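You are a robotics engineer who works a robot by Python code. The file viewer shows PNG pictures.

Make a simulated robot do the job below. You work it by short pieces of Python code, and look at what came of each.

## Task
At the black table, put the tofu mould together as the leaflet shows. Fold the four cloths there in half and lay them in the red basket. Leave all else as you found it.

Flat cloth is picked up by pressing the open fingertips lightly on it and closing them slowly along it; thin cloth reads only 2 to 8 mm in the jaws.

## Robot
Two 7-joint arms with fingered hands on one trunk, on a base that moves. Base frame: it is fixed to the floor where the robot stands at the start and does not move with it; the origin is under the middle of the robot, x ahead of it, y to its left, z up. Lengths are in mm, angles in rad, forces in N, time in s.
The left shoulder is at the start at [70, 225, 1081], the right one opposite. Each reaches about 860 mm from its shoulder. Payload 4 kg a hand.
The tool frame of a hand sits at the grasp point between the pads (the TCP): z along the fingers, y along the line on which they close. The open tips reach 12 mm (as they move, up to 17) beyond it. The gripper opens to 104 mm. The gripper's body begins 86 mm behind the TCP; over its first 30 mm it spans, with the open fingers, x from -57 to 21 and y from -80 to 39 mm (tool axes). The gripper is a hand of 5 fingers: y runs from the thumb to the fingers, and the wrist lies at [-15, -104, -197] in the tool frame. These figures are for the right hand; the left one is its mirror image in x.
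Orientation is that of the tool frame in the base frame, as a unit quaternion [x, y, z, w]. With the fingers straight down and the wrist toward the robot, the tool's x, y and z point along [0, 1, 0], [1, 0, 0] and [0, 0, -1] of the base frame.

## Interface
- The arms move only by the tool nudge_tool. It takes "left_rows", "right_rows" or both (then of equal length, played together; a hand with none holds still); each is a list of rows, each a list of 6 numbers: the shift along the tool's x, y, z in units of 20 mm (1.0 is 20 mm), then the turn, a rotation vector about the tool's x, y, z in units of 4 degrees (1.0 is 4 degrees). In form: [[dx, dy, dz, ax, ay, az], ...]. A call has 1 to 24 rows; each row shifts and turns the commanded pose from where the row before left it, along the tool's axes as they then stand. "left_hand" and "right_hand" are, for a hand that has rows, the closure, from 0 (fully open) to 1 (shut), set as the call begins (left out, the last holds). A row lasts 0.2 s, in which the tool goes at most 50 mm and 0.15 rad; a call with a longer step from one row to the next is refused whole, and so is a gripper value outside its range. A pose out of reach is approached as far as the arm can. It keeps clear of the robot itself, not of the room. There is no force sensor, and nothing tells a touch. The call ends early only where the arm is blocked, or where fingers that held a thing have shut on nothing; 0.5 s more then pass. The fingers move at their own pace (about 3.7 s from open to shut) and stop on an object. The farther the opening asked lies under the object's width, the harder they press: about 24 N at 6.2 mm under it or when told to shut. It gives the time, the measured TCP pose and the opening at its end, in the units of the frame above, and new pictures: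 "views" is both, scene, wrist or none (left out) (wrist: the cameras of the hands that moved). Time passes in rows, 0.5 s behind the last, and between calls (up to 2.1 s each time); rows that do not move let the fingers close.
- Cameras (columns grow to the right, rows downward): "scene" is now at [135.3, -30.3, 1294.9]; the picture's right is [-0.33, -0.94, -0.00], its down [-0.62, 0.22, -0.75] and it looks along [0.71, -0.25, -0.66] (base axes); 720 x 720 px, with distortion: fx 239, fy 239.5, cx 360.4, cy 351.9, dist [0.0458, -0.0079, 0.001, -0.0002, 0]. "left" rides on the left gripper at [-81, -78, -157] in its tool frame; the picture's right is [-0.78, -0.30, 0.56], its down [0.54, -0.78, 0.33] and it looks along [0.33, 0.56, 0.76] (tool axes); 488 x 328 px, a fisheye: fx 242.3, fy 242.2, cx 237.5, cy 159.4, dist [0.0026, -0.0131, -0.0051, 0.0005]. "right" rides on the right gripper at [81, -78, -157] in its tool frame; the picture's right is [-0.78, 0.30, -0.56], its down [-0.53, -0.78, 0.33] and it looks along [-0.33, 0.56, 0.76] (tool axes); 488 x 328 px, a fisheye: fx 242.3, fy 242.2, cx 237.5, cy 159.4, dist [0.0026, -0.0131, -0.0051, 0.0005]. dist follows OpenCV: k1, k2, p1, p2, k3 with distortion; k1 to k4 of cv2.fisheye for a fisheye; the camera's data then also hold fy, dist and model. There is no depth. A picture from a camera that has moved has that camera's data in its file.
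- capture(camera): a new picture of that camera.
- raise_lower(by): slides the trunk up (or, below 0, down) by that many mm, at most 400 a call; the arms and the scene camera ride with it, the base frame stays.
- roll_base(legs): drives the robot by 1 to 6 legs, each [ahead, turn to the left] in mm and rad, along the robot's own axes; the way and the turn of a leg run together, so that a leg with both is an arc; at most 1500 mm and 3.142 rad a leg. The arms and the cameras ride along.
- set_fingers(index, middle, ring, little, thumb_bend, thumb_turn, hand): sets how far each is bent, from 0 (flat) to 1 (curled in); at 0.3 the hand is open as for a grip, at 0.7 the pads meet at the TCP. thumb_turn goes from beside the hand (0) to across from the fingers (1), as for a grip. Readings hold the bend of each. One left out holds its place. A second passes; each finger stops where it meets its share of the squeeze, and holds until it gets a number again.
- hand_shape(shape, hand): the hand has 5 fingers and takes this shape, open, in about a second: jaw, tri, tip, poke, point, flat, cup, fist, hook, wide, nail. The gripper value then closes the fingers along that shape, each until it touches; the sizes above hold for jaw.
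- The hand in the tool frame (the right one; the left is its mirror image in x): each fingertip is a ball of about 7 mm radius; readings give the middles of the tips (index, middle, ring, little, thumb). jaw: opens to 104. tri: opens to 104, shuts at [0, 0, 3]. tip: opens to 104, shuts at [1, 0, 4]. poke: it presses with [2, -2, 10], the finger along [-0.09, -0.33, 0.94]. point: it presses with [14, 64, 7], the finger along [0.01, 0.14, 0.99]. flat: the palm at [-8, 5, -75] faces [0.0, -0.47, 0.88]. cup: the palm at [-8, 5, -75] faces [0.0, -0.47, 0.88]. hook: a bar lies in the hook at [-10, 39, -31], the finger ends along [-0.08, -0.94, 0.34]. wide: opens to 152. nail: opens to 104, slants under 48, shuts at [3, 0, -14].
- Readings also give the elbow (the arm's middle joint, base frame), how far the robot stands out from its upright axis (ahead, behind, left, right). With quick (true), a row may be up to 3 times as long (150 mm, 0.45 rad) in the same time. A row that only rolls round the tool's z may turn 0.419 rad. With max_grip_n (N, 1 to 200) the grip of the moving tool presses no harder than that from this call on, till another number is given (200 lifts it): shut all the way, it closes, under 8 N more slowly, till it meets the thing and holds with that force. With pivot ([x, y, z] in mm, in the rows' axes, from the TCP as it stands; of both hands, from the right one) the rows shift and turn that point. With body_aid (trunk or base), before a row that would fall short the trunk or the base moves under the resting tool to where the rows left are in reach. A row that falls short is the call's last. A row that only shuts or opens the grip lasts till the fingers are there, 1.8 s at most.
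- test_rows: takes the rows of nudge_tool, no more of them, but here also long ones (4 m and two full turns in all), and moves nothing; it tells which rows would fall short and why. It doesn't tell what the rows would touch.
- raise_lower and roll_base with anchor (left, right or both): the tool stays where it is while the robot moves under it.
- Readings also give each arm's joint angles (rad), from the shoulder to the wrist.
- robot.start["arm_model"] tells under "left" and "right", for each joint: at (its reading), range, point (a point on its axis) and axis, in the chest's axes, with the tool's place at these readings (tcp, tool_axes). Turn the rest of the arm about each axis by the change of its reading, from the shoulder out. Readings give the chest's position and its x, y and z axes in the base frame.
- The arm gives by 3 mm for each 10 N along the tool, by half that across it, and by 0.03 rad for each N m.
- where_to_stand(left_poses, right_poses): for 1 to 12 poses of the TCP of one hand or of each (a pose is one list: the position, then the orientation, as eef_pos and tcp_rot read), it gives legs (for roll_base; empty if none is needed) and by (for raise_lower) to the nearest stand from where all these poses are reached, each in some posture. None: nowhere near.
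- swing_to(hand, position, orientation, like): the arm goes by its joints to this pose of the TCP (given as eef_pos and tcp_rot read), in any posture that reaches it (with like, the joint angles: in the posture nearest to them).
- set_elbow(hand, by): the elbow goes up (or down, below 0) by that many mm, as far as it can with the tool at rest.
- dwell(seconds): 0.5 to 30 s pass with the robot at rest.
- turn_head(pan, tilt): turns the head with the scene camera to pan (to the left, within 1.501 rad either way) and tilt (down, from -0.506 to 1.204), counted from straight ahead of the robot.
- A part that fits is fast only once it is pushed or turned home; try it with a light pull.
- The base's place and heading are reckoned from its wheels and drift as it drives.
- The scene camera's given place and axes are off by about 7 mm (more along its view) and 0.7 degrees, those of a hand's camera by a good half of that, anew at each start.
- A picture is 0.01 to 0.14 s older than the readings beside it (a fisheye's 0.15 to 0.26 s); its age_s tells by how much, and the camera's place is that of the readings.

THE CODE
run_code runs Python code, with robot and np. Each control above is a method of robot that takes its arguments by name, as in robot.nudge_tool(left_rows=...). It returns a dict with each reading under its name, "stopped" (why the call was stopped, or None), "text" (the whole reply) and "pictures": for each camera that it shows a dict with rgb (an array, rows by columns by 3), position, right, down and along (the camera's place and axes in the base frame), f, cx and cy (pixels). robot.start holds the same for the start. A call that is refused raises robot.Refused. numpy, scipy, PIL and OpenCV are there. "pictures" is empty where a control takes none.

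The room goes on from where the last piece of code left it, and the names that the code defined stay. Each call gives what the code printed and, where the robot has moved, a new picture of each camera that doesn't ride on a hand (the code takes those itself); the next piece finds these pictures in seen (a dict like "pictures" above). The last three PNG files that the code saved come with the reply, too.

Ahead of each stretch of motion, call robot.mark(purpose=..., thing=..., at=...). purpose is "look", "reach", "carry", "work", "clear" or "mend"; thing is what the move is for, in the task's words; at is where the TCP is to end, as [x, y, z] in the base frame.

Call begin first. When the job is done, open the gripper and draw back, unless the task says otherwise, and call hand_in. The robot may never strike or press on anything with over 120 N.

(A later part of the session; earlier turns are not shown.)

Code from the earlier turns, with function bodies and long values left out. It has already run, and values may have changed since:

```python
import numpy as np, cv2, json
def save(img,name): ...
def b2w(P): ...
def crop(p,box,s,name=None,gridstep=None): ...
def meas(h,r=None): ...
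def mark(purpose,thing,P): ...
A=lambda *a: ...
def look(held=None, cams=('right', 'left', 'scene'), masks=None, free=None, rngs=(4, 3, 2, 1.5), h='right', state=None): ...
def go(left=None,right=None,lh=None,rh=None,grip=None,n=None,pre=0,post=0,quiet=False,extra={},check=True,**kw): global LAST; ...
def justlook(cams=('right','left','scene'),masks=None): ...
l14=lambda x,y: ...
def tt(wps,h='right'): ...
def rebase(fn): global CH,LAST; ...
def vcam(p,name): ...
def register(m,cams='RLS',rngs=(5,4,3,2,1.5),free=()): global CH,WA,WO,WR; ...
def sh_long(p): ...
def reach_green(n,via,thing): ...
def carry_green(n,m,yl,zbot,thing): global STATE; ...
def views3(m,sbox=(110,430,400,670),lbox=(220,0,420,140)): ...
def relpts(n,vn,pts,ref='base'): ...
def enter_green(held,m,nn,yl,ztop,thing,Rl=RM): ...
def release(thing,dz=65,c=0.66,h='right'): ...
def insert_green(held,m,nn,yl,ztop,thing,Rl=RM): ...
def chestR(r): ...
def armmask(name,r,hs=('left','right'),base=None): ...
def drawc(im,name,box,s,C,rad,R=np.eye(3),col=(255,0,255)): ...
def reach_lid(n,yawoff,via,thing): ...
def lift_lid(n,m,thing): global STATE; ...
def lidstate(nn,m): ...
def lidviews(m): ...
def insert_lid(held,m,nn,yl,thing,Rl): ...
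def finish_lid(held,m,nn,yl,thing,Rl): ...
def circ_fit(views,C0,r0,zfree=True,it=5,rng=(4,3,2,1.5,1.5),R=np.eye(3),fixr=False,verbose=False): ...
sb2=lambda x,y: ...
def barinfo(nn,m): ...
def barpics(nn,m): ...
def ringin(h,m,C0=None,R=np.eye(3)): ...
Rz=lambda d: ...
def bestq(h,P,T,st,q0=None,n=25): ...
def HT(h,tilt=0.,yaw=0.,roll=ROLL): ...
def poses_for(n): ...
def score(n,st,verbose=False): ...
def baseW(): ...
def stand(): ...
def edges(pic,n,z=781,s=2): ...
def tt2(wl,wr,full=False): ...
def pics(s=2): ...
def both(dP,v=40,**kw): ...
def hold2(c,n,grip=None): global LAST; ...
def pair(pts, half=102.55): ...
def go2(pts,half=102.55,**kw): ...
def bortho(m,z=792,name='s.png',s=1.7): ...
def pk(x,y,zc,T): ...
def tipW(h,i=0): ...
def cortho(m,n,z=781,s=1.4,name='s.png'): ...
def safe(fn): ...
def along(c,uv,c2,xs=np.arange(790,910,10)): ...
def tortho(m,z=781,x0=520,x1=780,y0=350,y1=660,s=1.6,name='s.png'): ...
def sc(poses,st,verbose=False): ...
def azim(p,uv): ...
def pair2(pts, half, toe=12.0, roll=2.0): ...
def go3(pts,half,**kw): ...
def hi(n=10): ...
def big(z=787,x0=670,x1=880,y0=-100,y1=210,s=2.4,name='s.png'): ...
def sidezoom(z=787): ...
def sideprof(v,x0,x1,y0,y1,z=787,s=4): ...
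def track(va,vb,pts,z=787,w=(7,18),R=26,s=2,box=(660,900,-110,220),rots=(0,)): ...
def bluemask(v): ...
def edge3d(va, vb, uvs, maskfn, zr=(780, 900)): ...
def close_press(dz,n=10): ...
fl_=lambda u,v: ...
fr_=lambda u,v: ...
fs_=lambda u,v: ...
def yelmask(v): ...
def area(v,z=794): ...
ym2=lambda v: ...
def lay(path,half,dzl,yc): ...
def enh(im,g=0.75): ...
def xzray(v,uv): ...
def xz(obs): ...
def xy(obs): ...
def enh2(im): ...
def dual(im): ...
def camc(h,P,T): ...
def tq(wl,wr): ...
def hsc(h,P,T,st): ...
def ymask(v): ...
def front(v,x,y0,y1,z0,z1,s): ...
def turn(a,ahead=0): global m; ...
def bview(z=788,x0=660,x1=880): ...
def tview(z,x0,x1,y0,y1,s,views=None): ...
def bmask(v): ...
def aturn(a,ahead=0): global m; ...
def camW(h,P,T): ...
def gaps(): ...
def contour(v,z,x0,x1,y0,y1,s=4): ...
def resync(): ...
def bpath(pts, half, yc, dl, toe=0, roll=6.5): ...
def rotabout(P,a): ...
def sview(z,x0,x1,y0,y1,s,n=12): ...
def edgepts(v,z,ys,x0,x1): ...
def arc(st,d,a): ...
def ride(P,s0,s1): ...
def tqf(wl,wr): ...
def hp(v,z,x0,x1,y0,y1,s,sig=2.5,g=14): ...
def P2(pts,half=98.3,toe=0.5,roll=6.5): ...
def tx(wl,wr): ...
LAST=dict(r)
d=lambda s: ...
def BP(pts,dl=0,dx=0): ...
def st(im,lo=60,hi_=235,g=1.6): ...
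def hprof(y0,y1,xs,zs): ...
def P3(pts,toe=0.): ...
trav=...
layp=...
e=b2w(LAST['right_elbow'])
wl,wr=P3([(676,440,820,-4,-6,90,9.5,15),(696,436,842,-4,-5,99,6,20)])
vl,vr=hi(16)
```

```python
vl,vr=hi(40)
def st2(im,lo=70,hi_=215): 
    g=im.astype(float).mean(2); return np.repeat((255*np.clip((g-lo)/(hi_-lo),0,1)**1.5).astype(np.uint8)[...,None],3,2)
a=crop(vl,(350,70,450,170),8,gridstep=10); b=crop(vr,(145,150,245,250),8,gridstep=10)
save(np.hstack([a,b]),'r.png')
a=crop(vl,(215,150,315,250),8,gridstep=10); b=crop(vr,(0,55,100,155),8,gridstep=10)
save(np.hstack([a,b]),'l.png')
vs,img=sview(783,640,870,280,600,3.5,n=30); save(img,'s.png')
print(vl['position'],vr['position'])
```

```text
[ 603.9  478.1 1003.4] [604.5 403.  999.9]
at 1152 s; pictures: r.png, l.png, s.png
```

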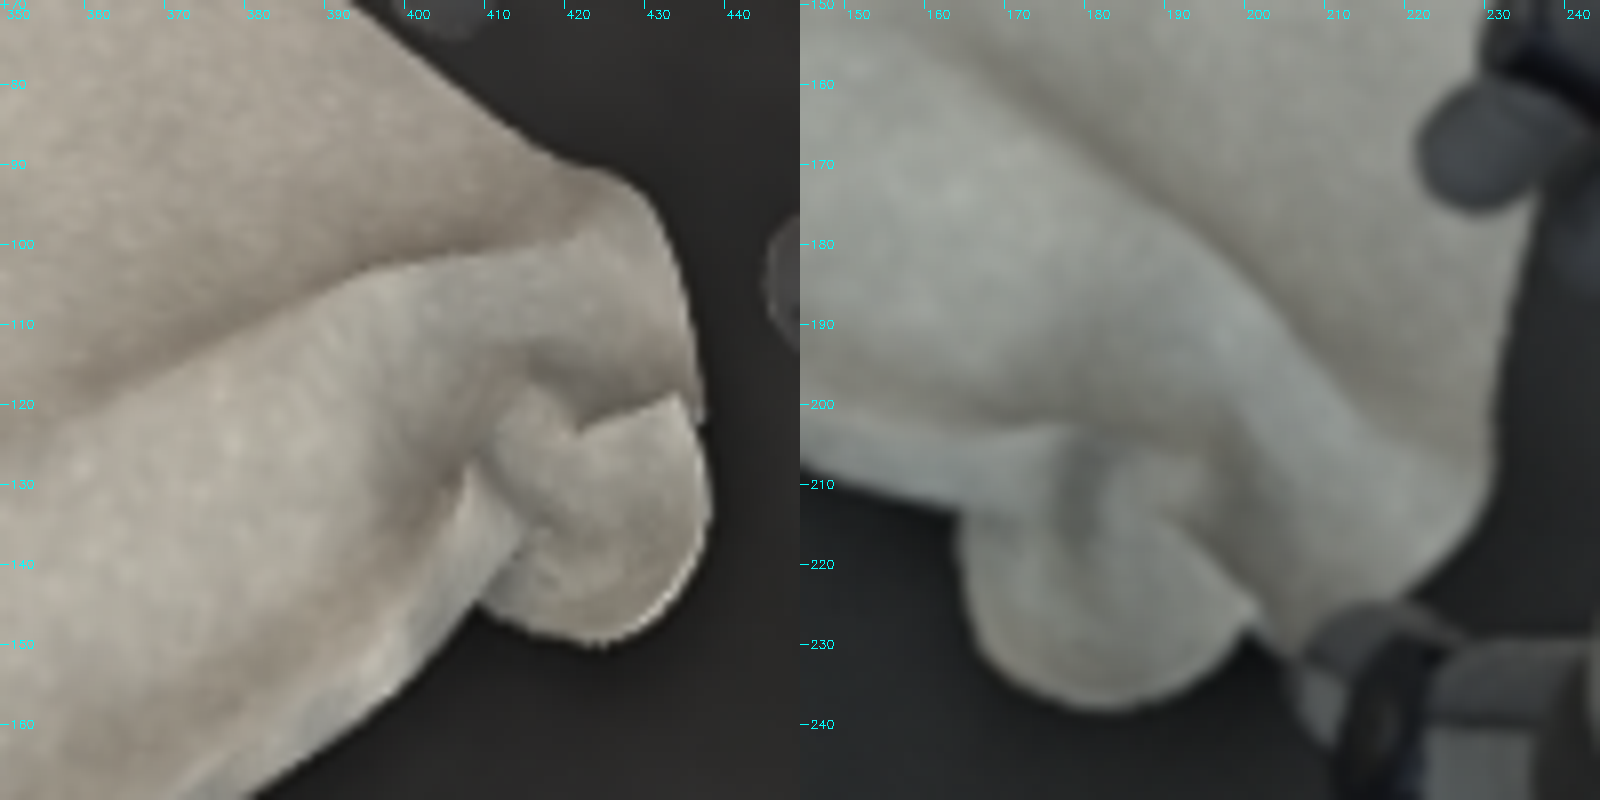

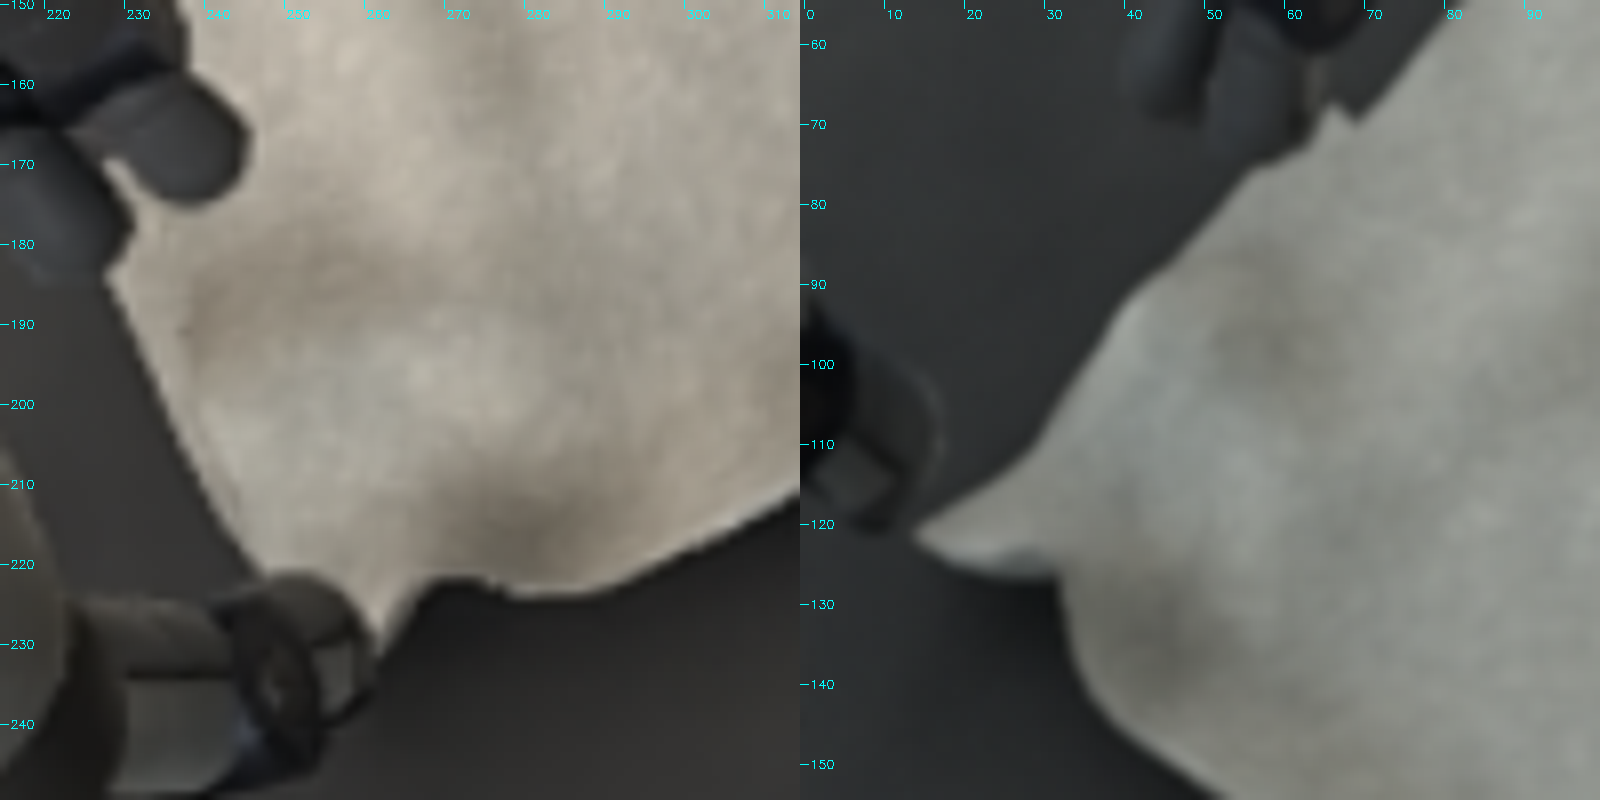

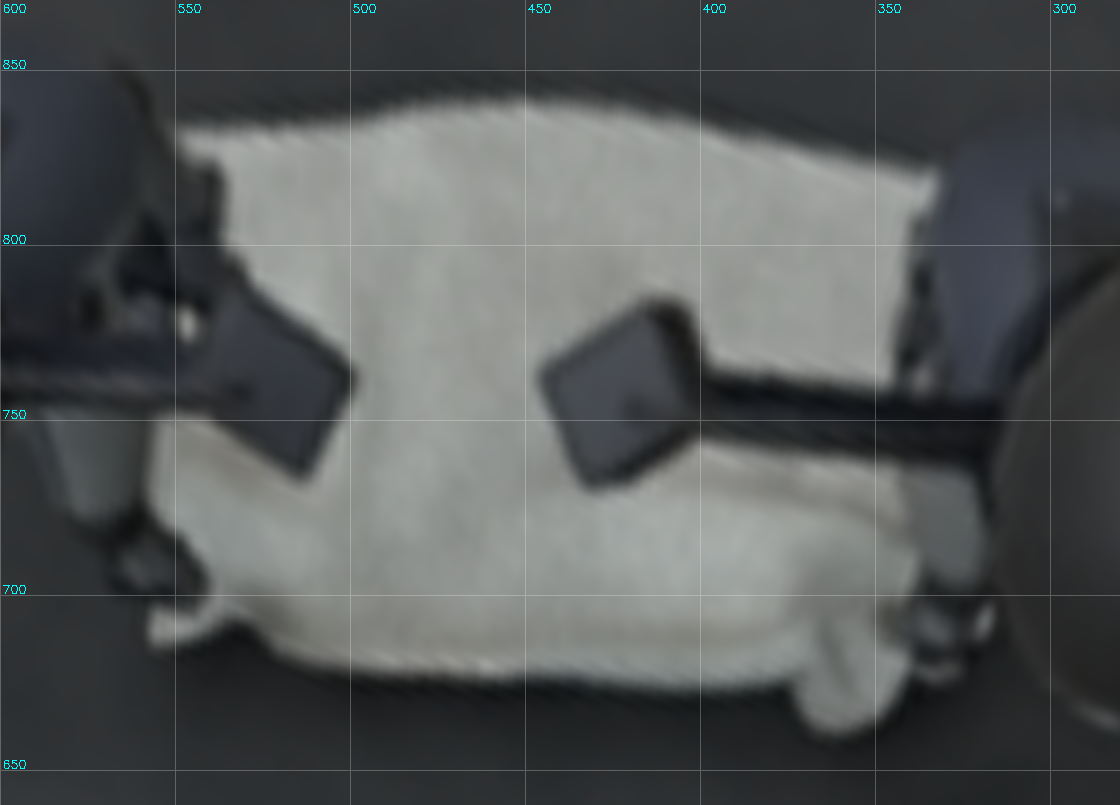

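```python
def FP(h,fx,fy,c,z,yaw,tilt=-1.3,roll=5.,v=15):
    T=HT(h,tilt,yaw,roll); g=(119-105*c)/2-0.5
    P=A(fx,fy,0)-T@A(0,g,4.3); P[2]=z; P[0]+=1.2
    return (P,T,v)
YL,YR=-8.5,3.5
l0=FP('left',732,525,0.36,790.8,YL); r0=FP('right',719,338,0.46,790.8,YR)
up=lambda w,dz,v=20:(w[0]+A(0,0,dz),w[1],v)
l1=FP('left',676,527.4,0.89,790.8,YL); r1=FP('right',672,340,0.9,790.8,YR)
print(l0[0],r0[0],l1[0],r1[0],camW('left',*l1[:2]),camW('right',*r1[:2]))
print(tx([up(l0,22),l0,l1],[up(r0,22),r0,r1]))
mark('work','white cloth',(l0[0]+r0[0])/2)
safe(lambda: go(left=[up(l0,24,12)],right=[up(r0,24,12)],lh=0.36,rh=0.46,n=4,quiet=True))
for h in ('left','right'): print(h,meas(h)[0].round(1),[tipW(h,i).round(1) for i in (0,1,4)])
print(b2w(LAST['right_elbow']))
m=pics(); vl,vr=hi(12)
tview(783,630,860,280,600,2.3)
```

```text
[693.5 531.3 790.8] [685.3 335.5 790.8] [665.  529.6 790.8] [661.4 338.9 790.8] [574.3 475.4 952.5] [575.8 400.8 952.5]
exact N=6 every row is in reach
left [690.9 532.3 814.5] [array([729.1, 518.4, 813.4]), array([731.8, 534.6, 810.3]), array([650.1, 537.4, 810.5])]
right [683.4 334.7 815.9] [array([717.3, 346. , 813.4]), array([718.1, 328.1, 811.3]), array([647.1, 332.7, 812.1])]
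[ 409.6   48.  1092. ]
at 1153 s; pictures: scene, l.png, r.png, s.png
```

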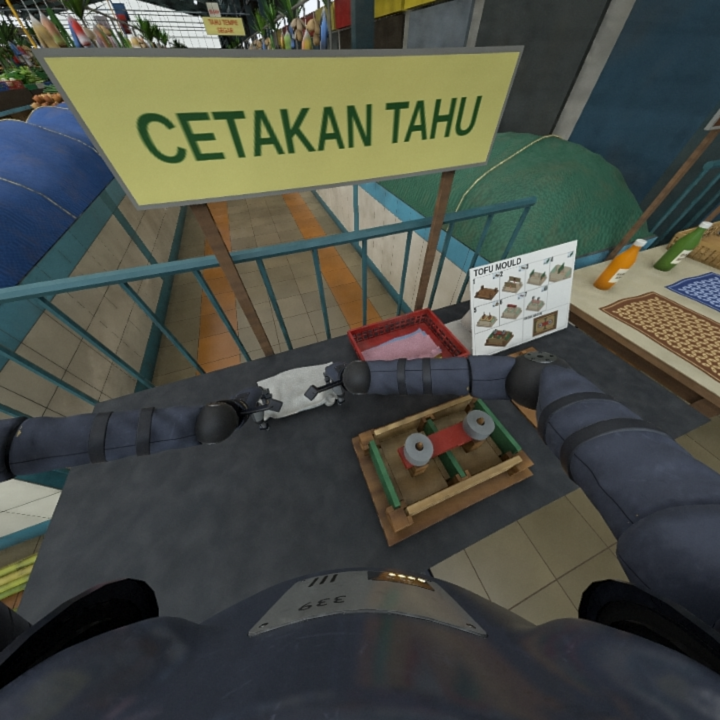

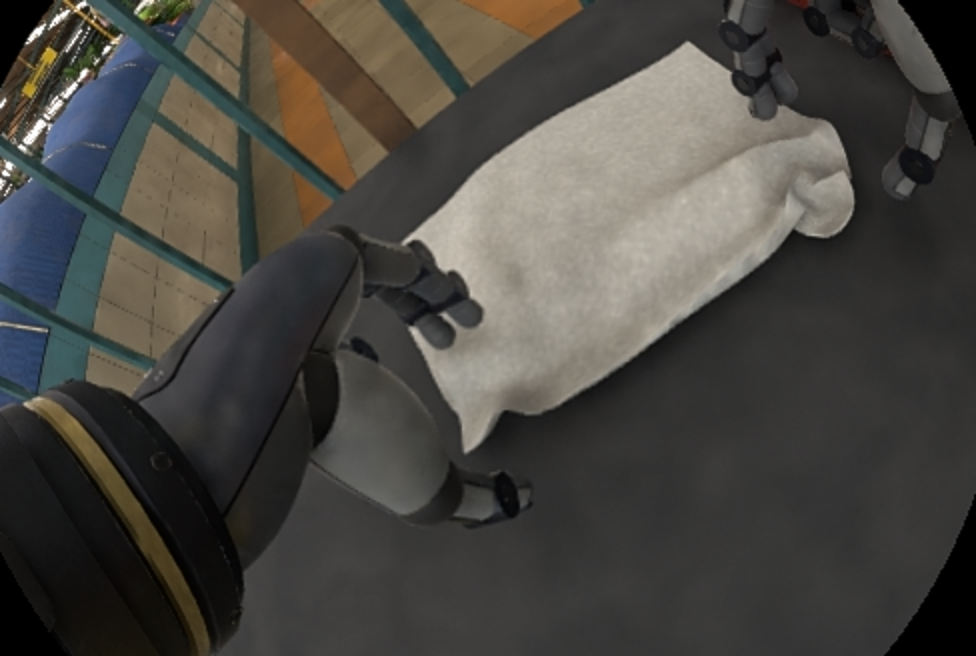

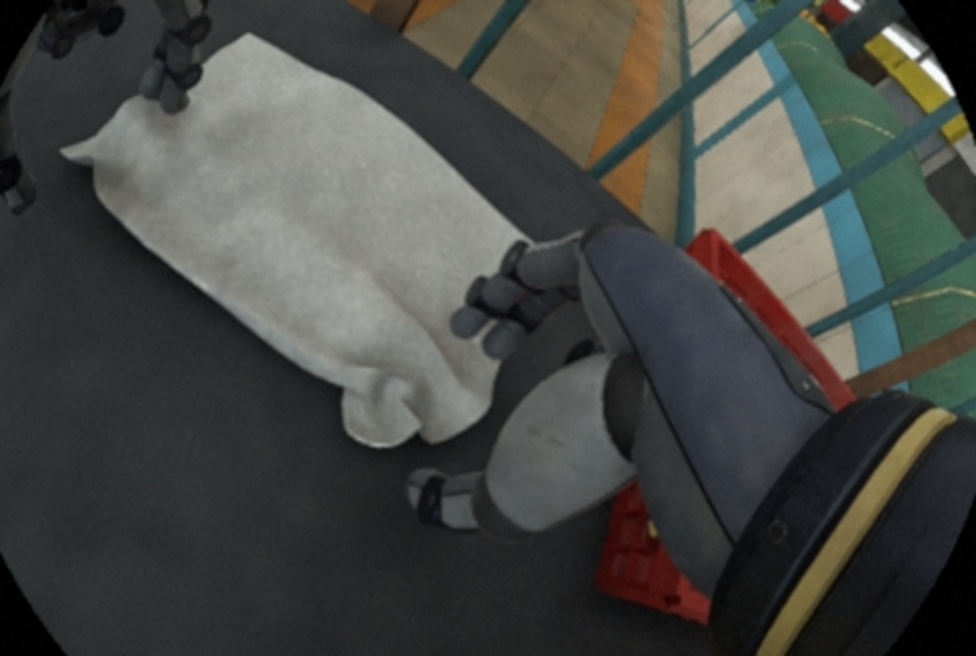

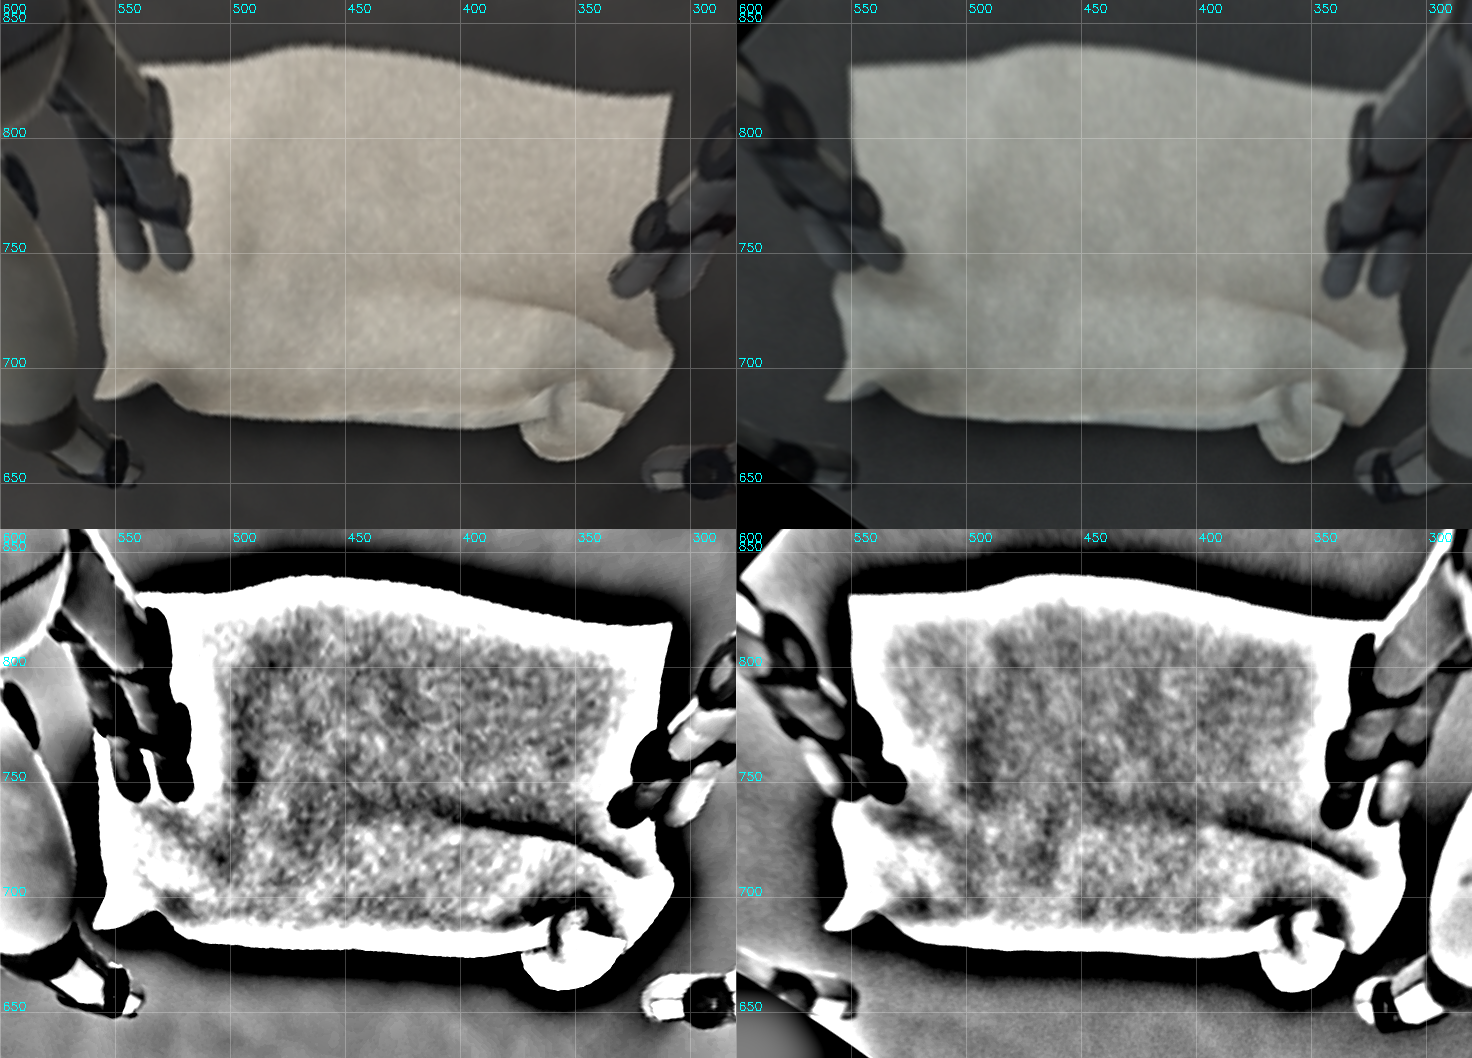

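```python
l0=FP('left',733,525,0.36,790.8,YL); r0=FP('right',719.5,338.5,0.46,790.8,YR)
safe(lambda: go(left=[up(l0,0,10)],right=[up(r0,0,10)],n=4,quiet=True))
def rep(z=783,x0=630,x1=860):
    global m,vl,vr
    for h in ('left','right'): print(h,meas(h)[0].round(1),[tipW(h,i).round(1).tolist() for i in (0,1,4)])
    m=pics(); vl,vr=hi(14)
    save(enh(crop(vl,(170,20,488,280),3.6),0.9),'l.png'); save(enh(crop(vr,(0,10,300,270),3.6),0.8),'r.png')
    tview(z,x0,x1,280,600,2.3)
rep()
```

```text
left [692.2 531.  792.3] [[730.3, 517.1, 791.5], [732.0, 534.2, 788.7], [651.4, 536.1, 788.1]]
right [683.4 335.1 792.1] [[717.3, 346.4, 789.7], [720.7, 329.1, 787.7], [647.1, 333.1, 788.2]]
at 1155 s; pictures: scene, l.png, r.png, s.png
```

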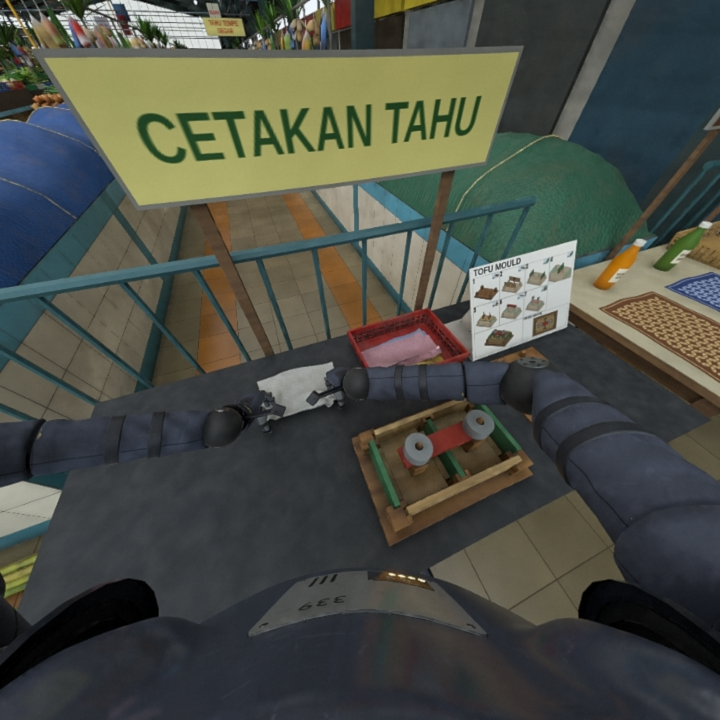

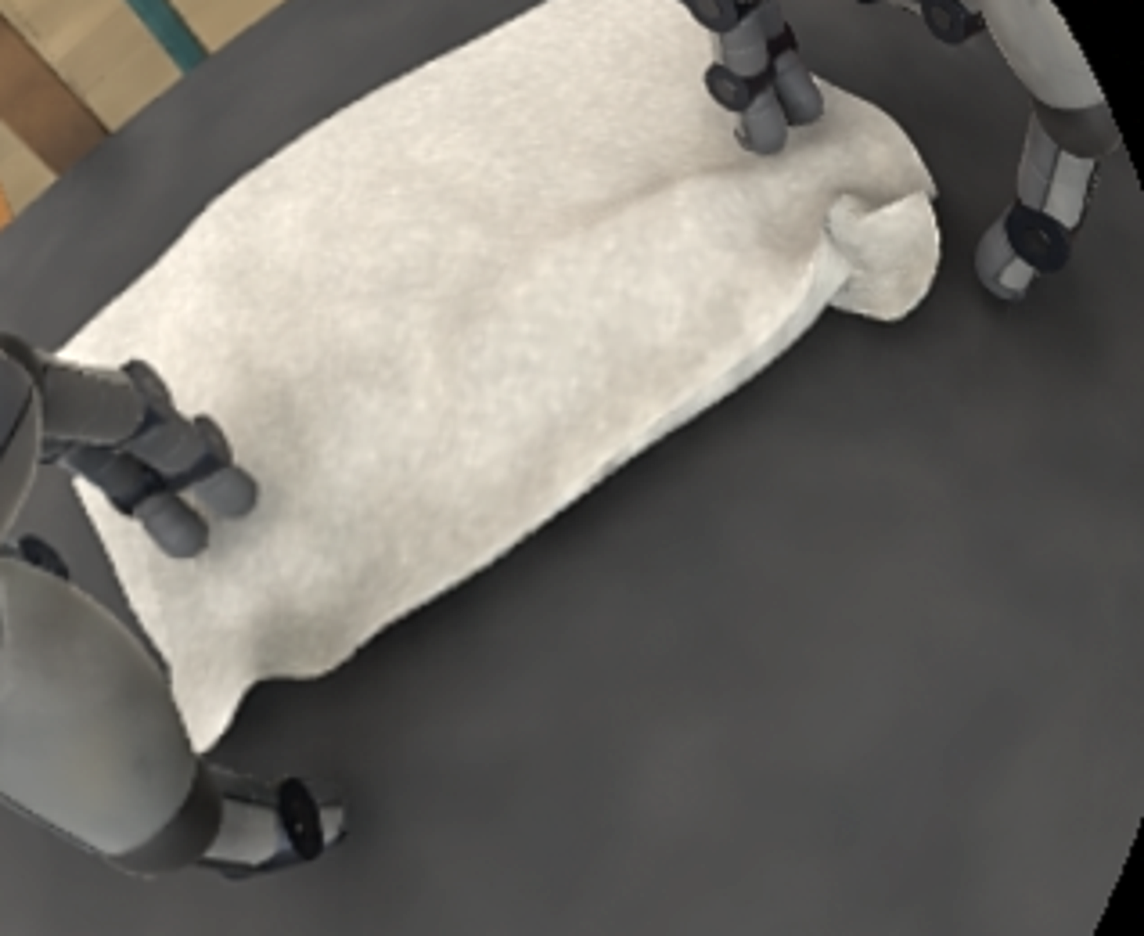

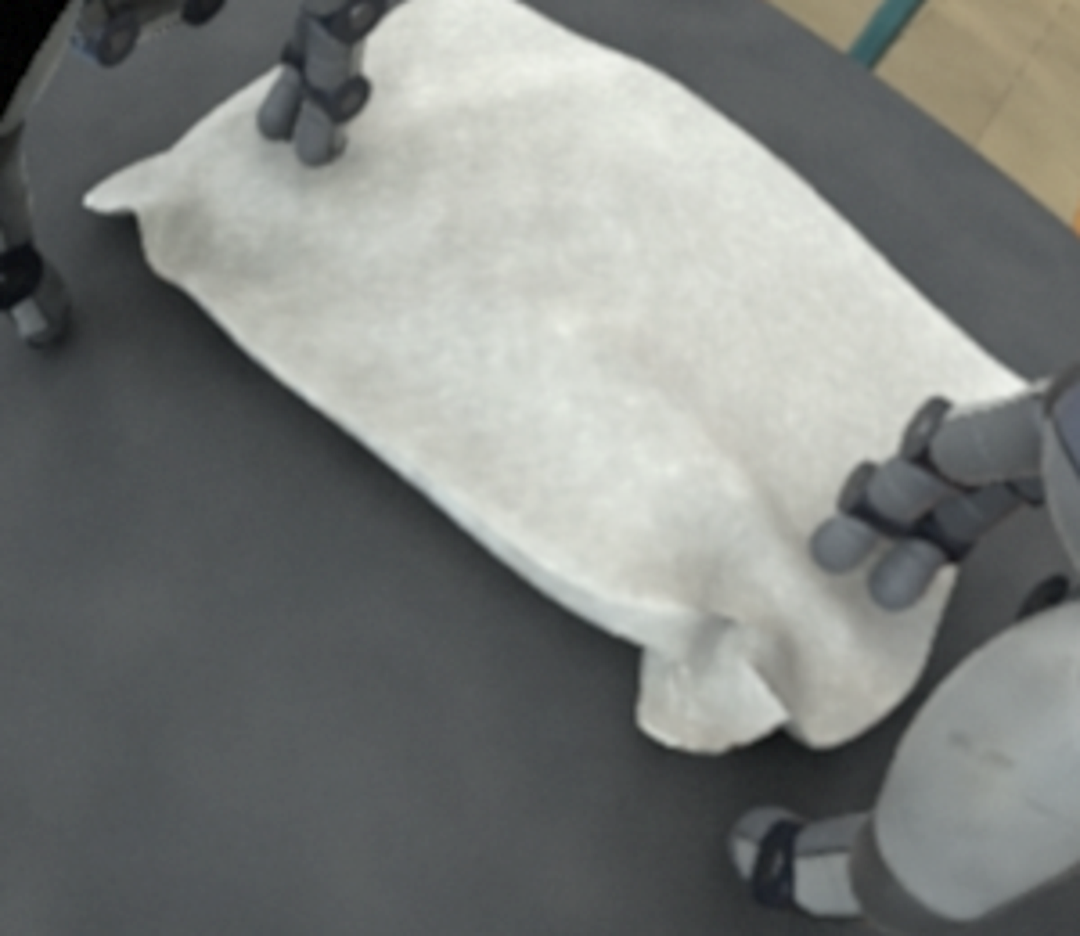

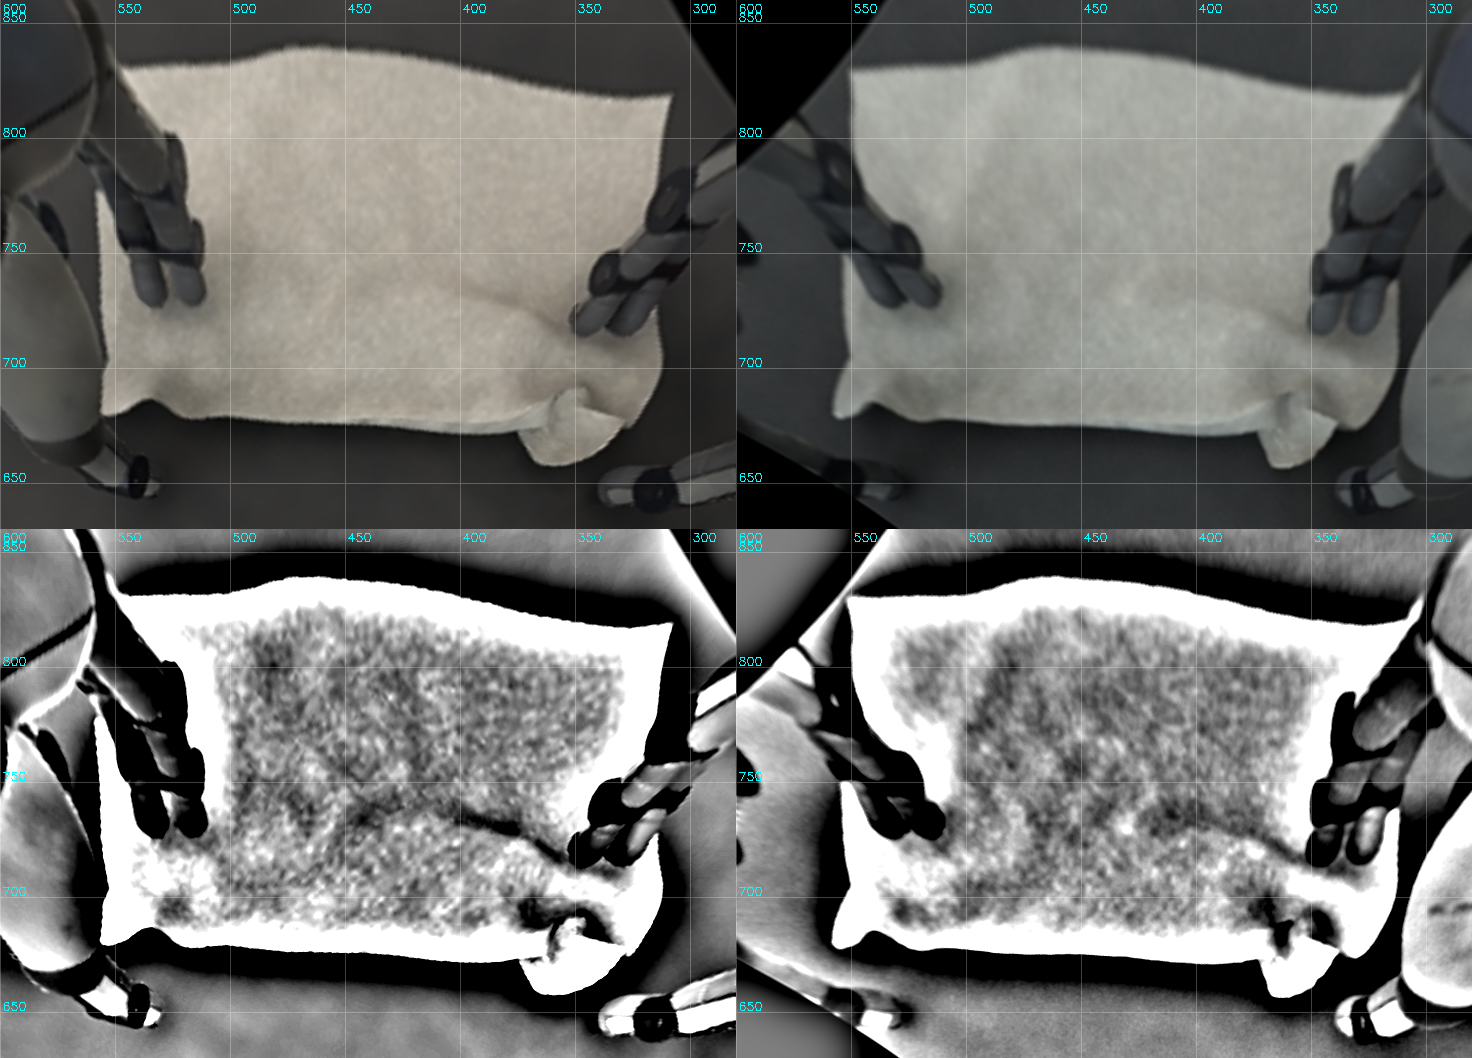

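```python
la=FP('left',706,526,0.61,790.4,YL); ra=FP('right',695,339.5,0.695,790.6,YR)
mark('work','white cloth',(l1[0]+r1[0])/2)
safe(lambda: go(left=[la],right=[ra],lh=0.61,rh=0.695,n=5,quiet=True))
rep()
```

```text
left [678.3 529.7 791.9] [[703.3, 516.8, 789.9], [704.8, 534.3, 788.0], [653.9, 532.1, 787.8]]
right [671.6 337.1 791.4] [[683.9, 346.2, 788.8], [686.1, 329.1, 789.0], [664.7, 337.7, 791.5]]
at 1156 s; pictures: scene, l.png, r.png, s.png
```

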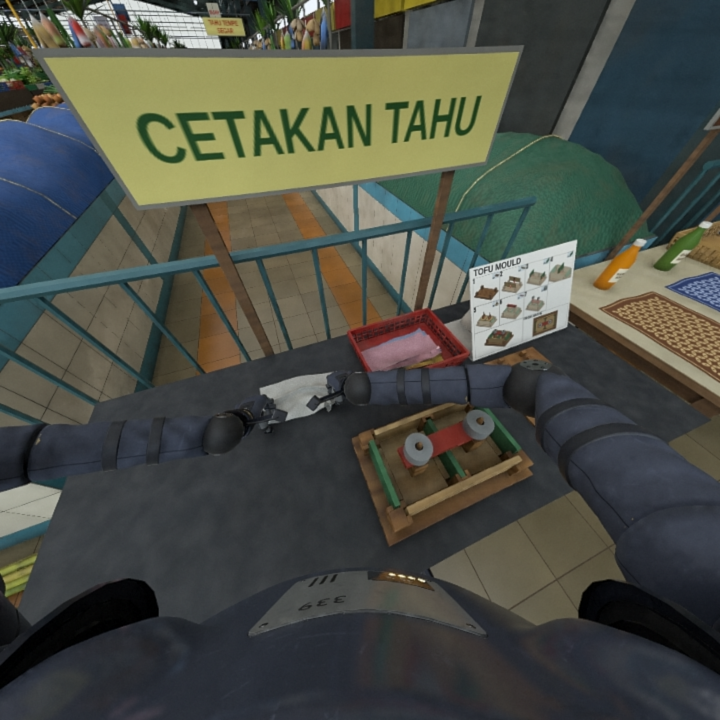

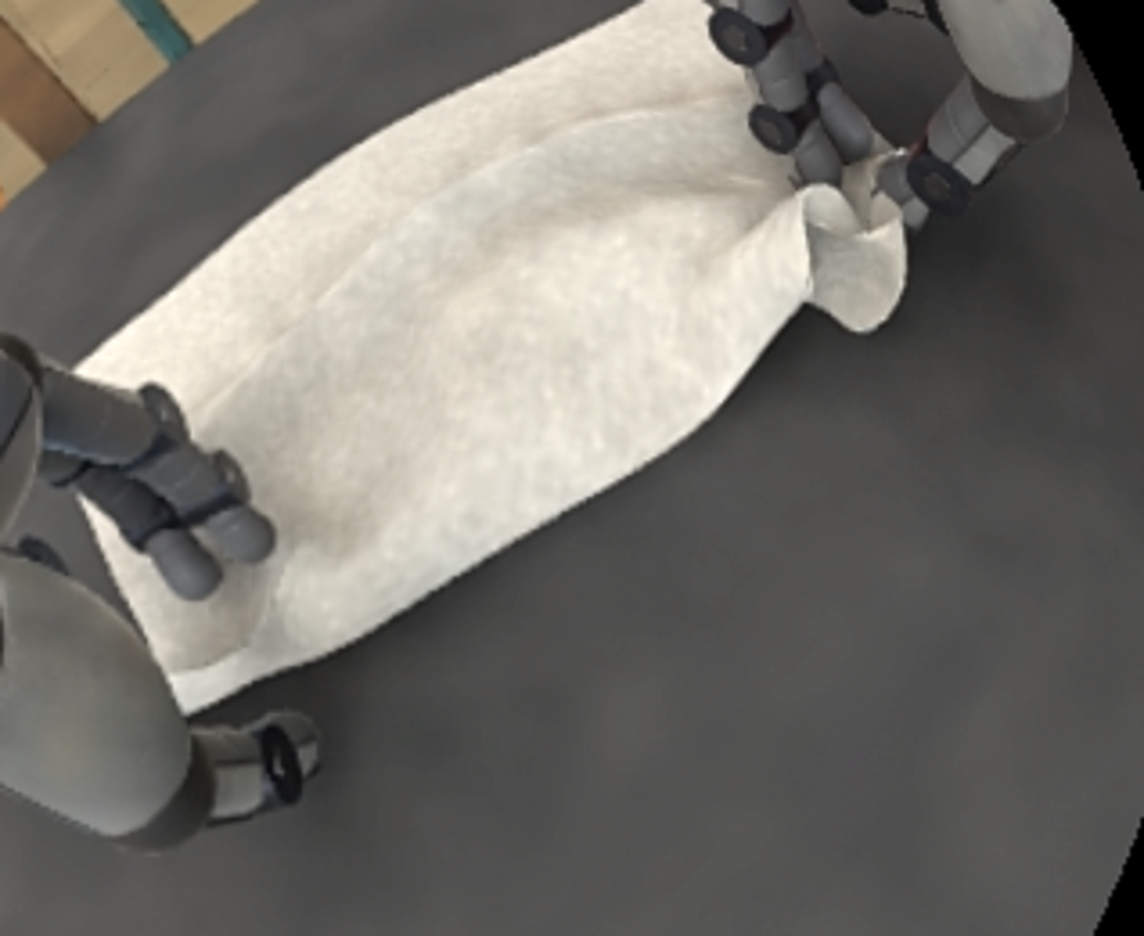

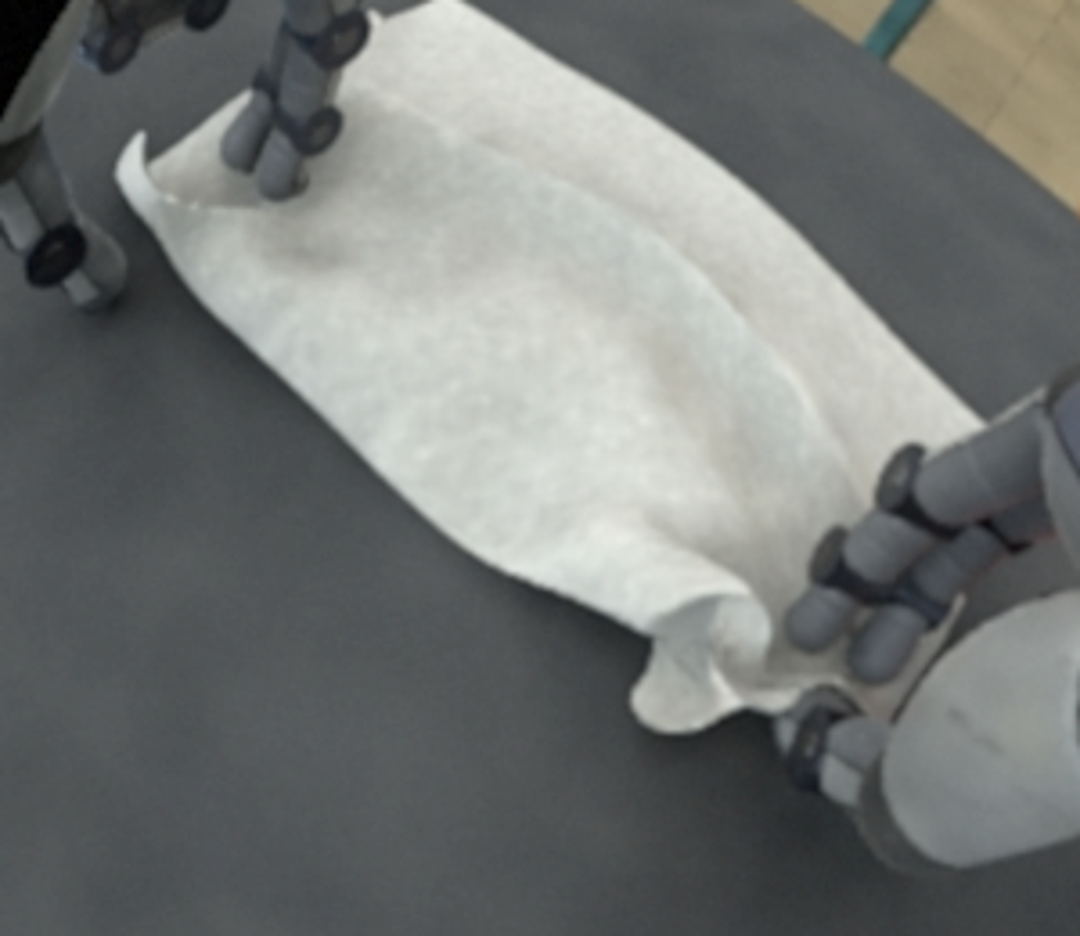

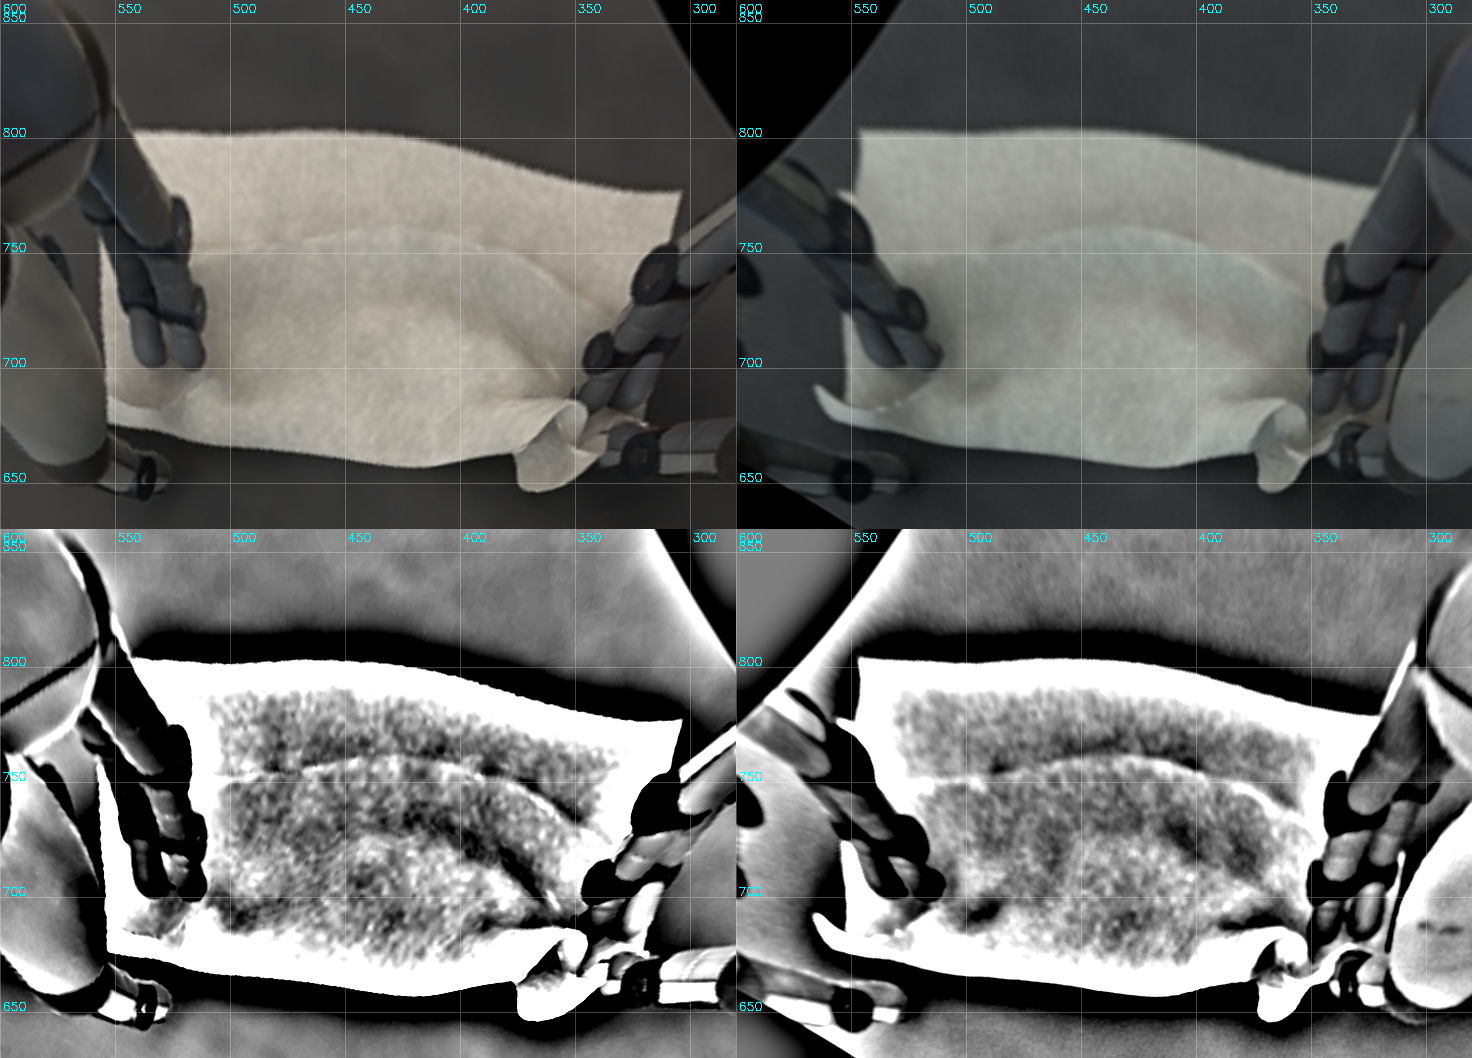

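```python
print(LAST['text'][:1500]); gaps()
vl,vr=hi(40)
a=crop(vl,(330,10,450,130),7,gridstep=10); b=crop(vr,(150,110,270,230),7,gridstep=10)
save(np.hstack([a,b]),'r.png')
a=crop(vl,(170,110,290,230),7,gridstep=10); b=crop(vr,(20,0,140,120),7,gridstep=10)
save(np.hstack([a,b]),'l.png')
vs,img=sview(783,620,850,280,600,3.5,n=30); save(img,'s.png')
```

```text
time_s: 1156.1
left_eef_pos: [864.0, -139.4, 791.9]
left_tcp_rot: [0.649, 0.759, -0.02, 0.043]
left_opening: 35.4
left_shape: tri
left_bend: [0.55, 0.57, 0.96, 0.97, 0.57, 1.0]
left_fingertips: [[-8.9, 26.6, 3.5], [8.8, 25.5, 3.8], [25.3, -6.8, -56.0], [36.4, -8.7, -61.9], [-0.7, -24.6, 3.6]]
left_joint angles: [1.087, 1.098, -1.92, 2.093, 0.129, -1.031, 1.89]
left_elbow: [663.0, 125.0, 1148.0]
right_eef_pos: [914.6, -325.3, 791.4]
right_tcp_rot: [0.568, 0.822, 0.032, -0.031]
right_opening: 18.3
right_shape: tri
right_bend: [0.67, 0.67, 0.99, 1.0, 0.65, 1.0]
right_fingertips: [[8.1, 12.8, 3.5], [-9.1, 14.0, 1.9], [-24.9, -7.1, -61.4], [-35.6, -6.6, -66.4], [1.0, -6.8, -0.1]]
right_joint angles: [1.093, 0.241, -1.752, 1.557, 0.457, -0.932, 1.312]
right_elbow: [743.0, -678.0, 1078.0]
left joints allow a turn about the tool's z of: [5.934, -1.745]
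right joints allow a turn about the tool's z of: [1.571, -0.698]
trunk travel left (down, up): [-727.0, 213.0]
robot x, y, heading: [411.5, -365.7, -0.071]
stands out: [560.0, 270.0, 580.0, 350.0]
chest position: [409.2, -367.0, 1231.3]
chest axes: [[0.997, -0.0774, 0.0003], [0.0774, 0.997, 0.0001], [-0.0003, -0.0001, 1.0]]
head pan, tilt: [0.002, 0.85]
left gap idx 51.2 mid 50.1 open 35.4 [[-8.9, 26.6, 3.5], [8.8, 25.5, 3.8], [-0.7, -24.6, 3.6]]
right gap idx 19.6 mid 20.8 open 18.3 [[8.1, 12.8, 3.5], [-9.1, 14.0, 1.9], [1.0, -6.8, -0.1]]
at 1156 s; pictures: r.png, l.png, s.png
```

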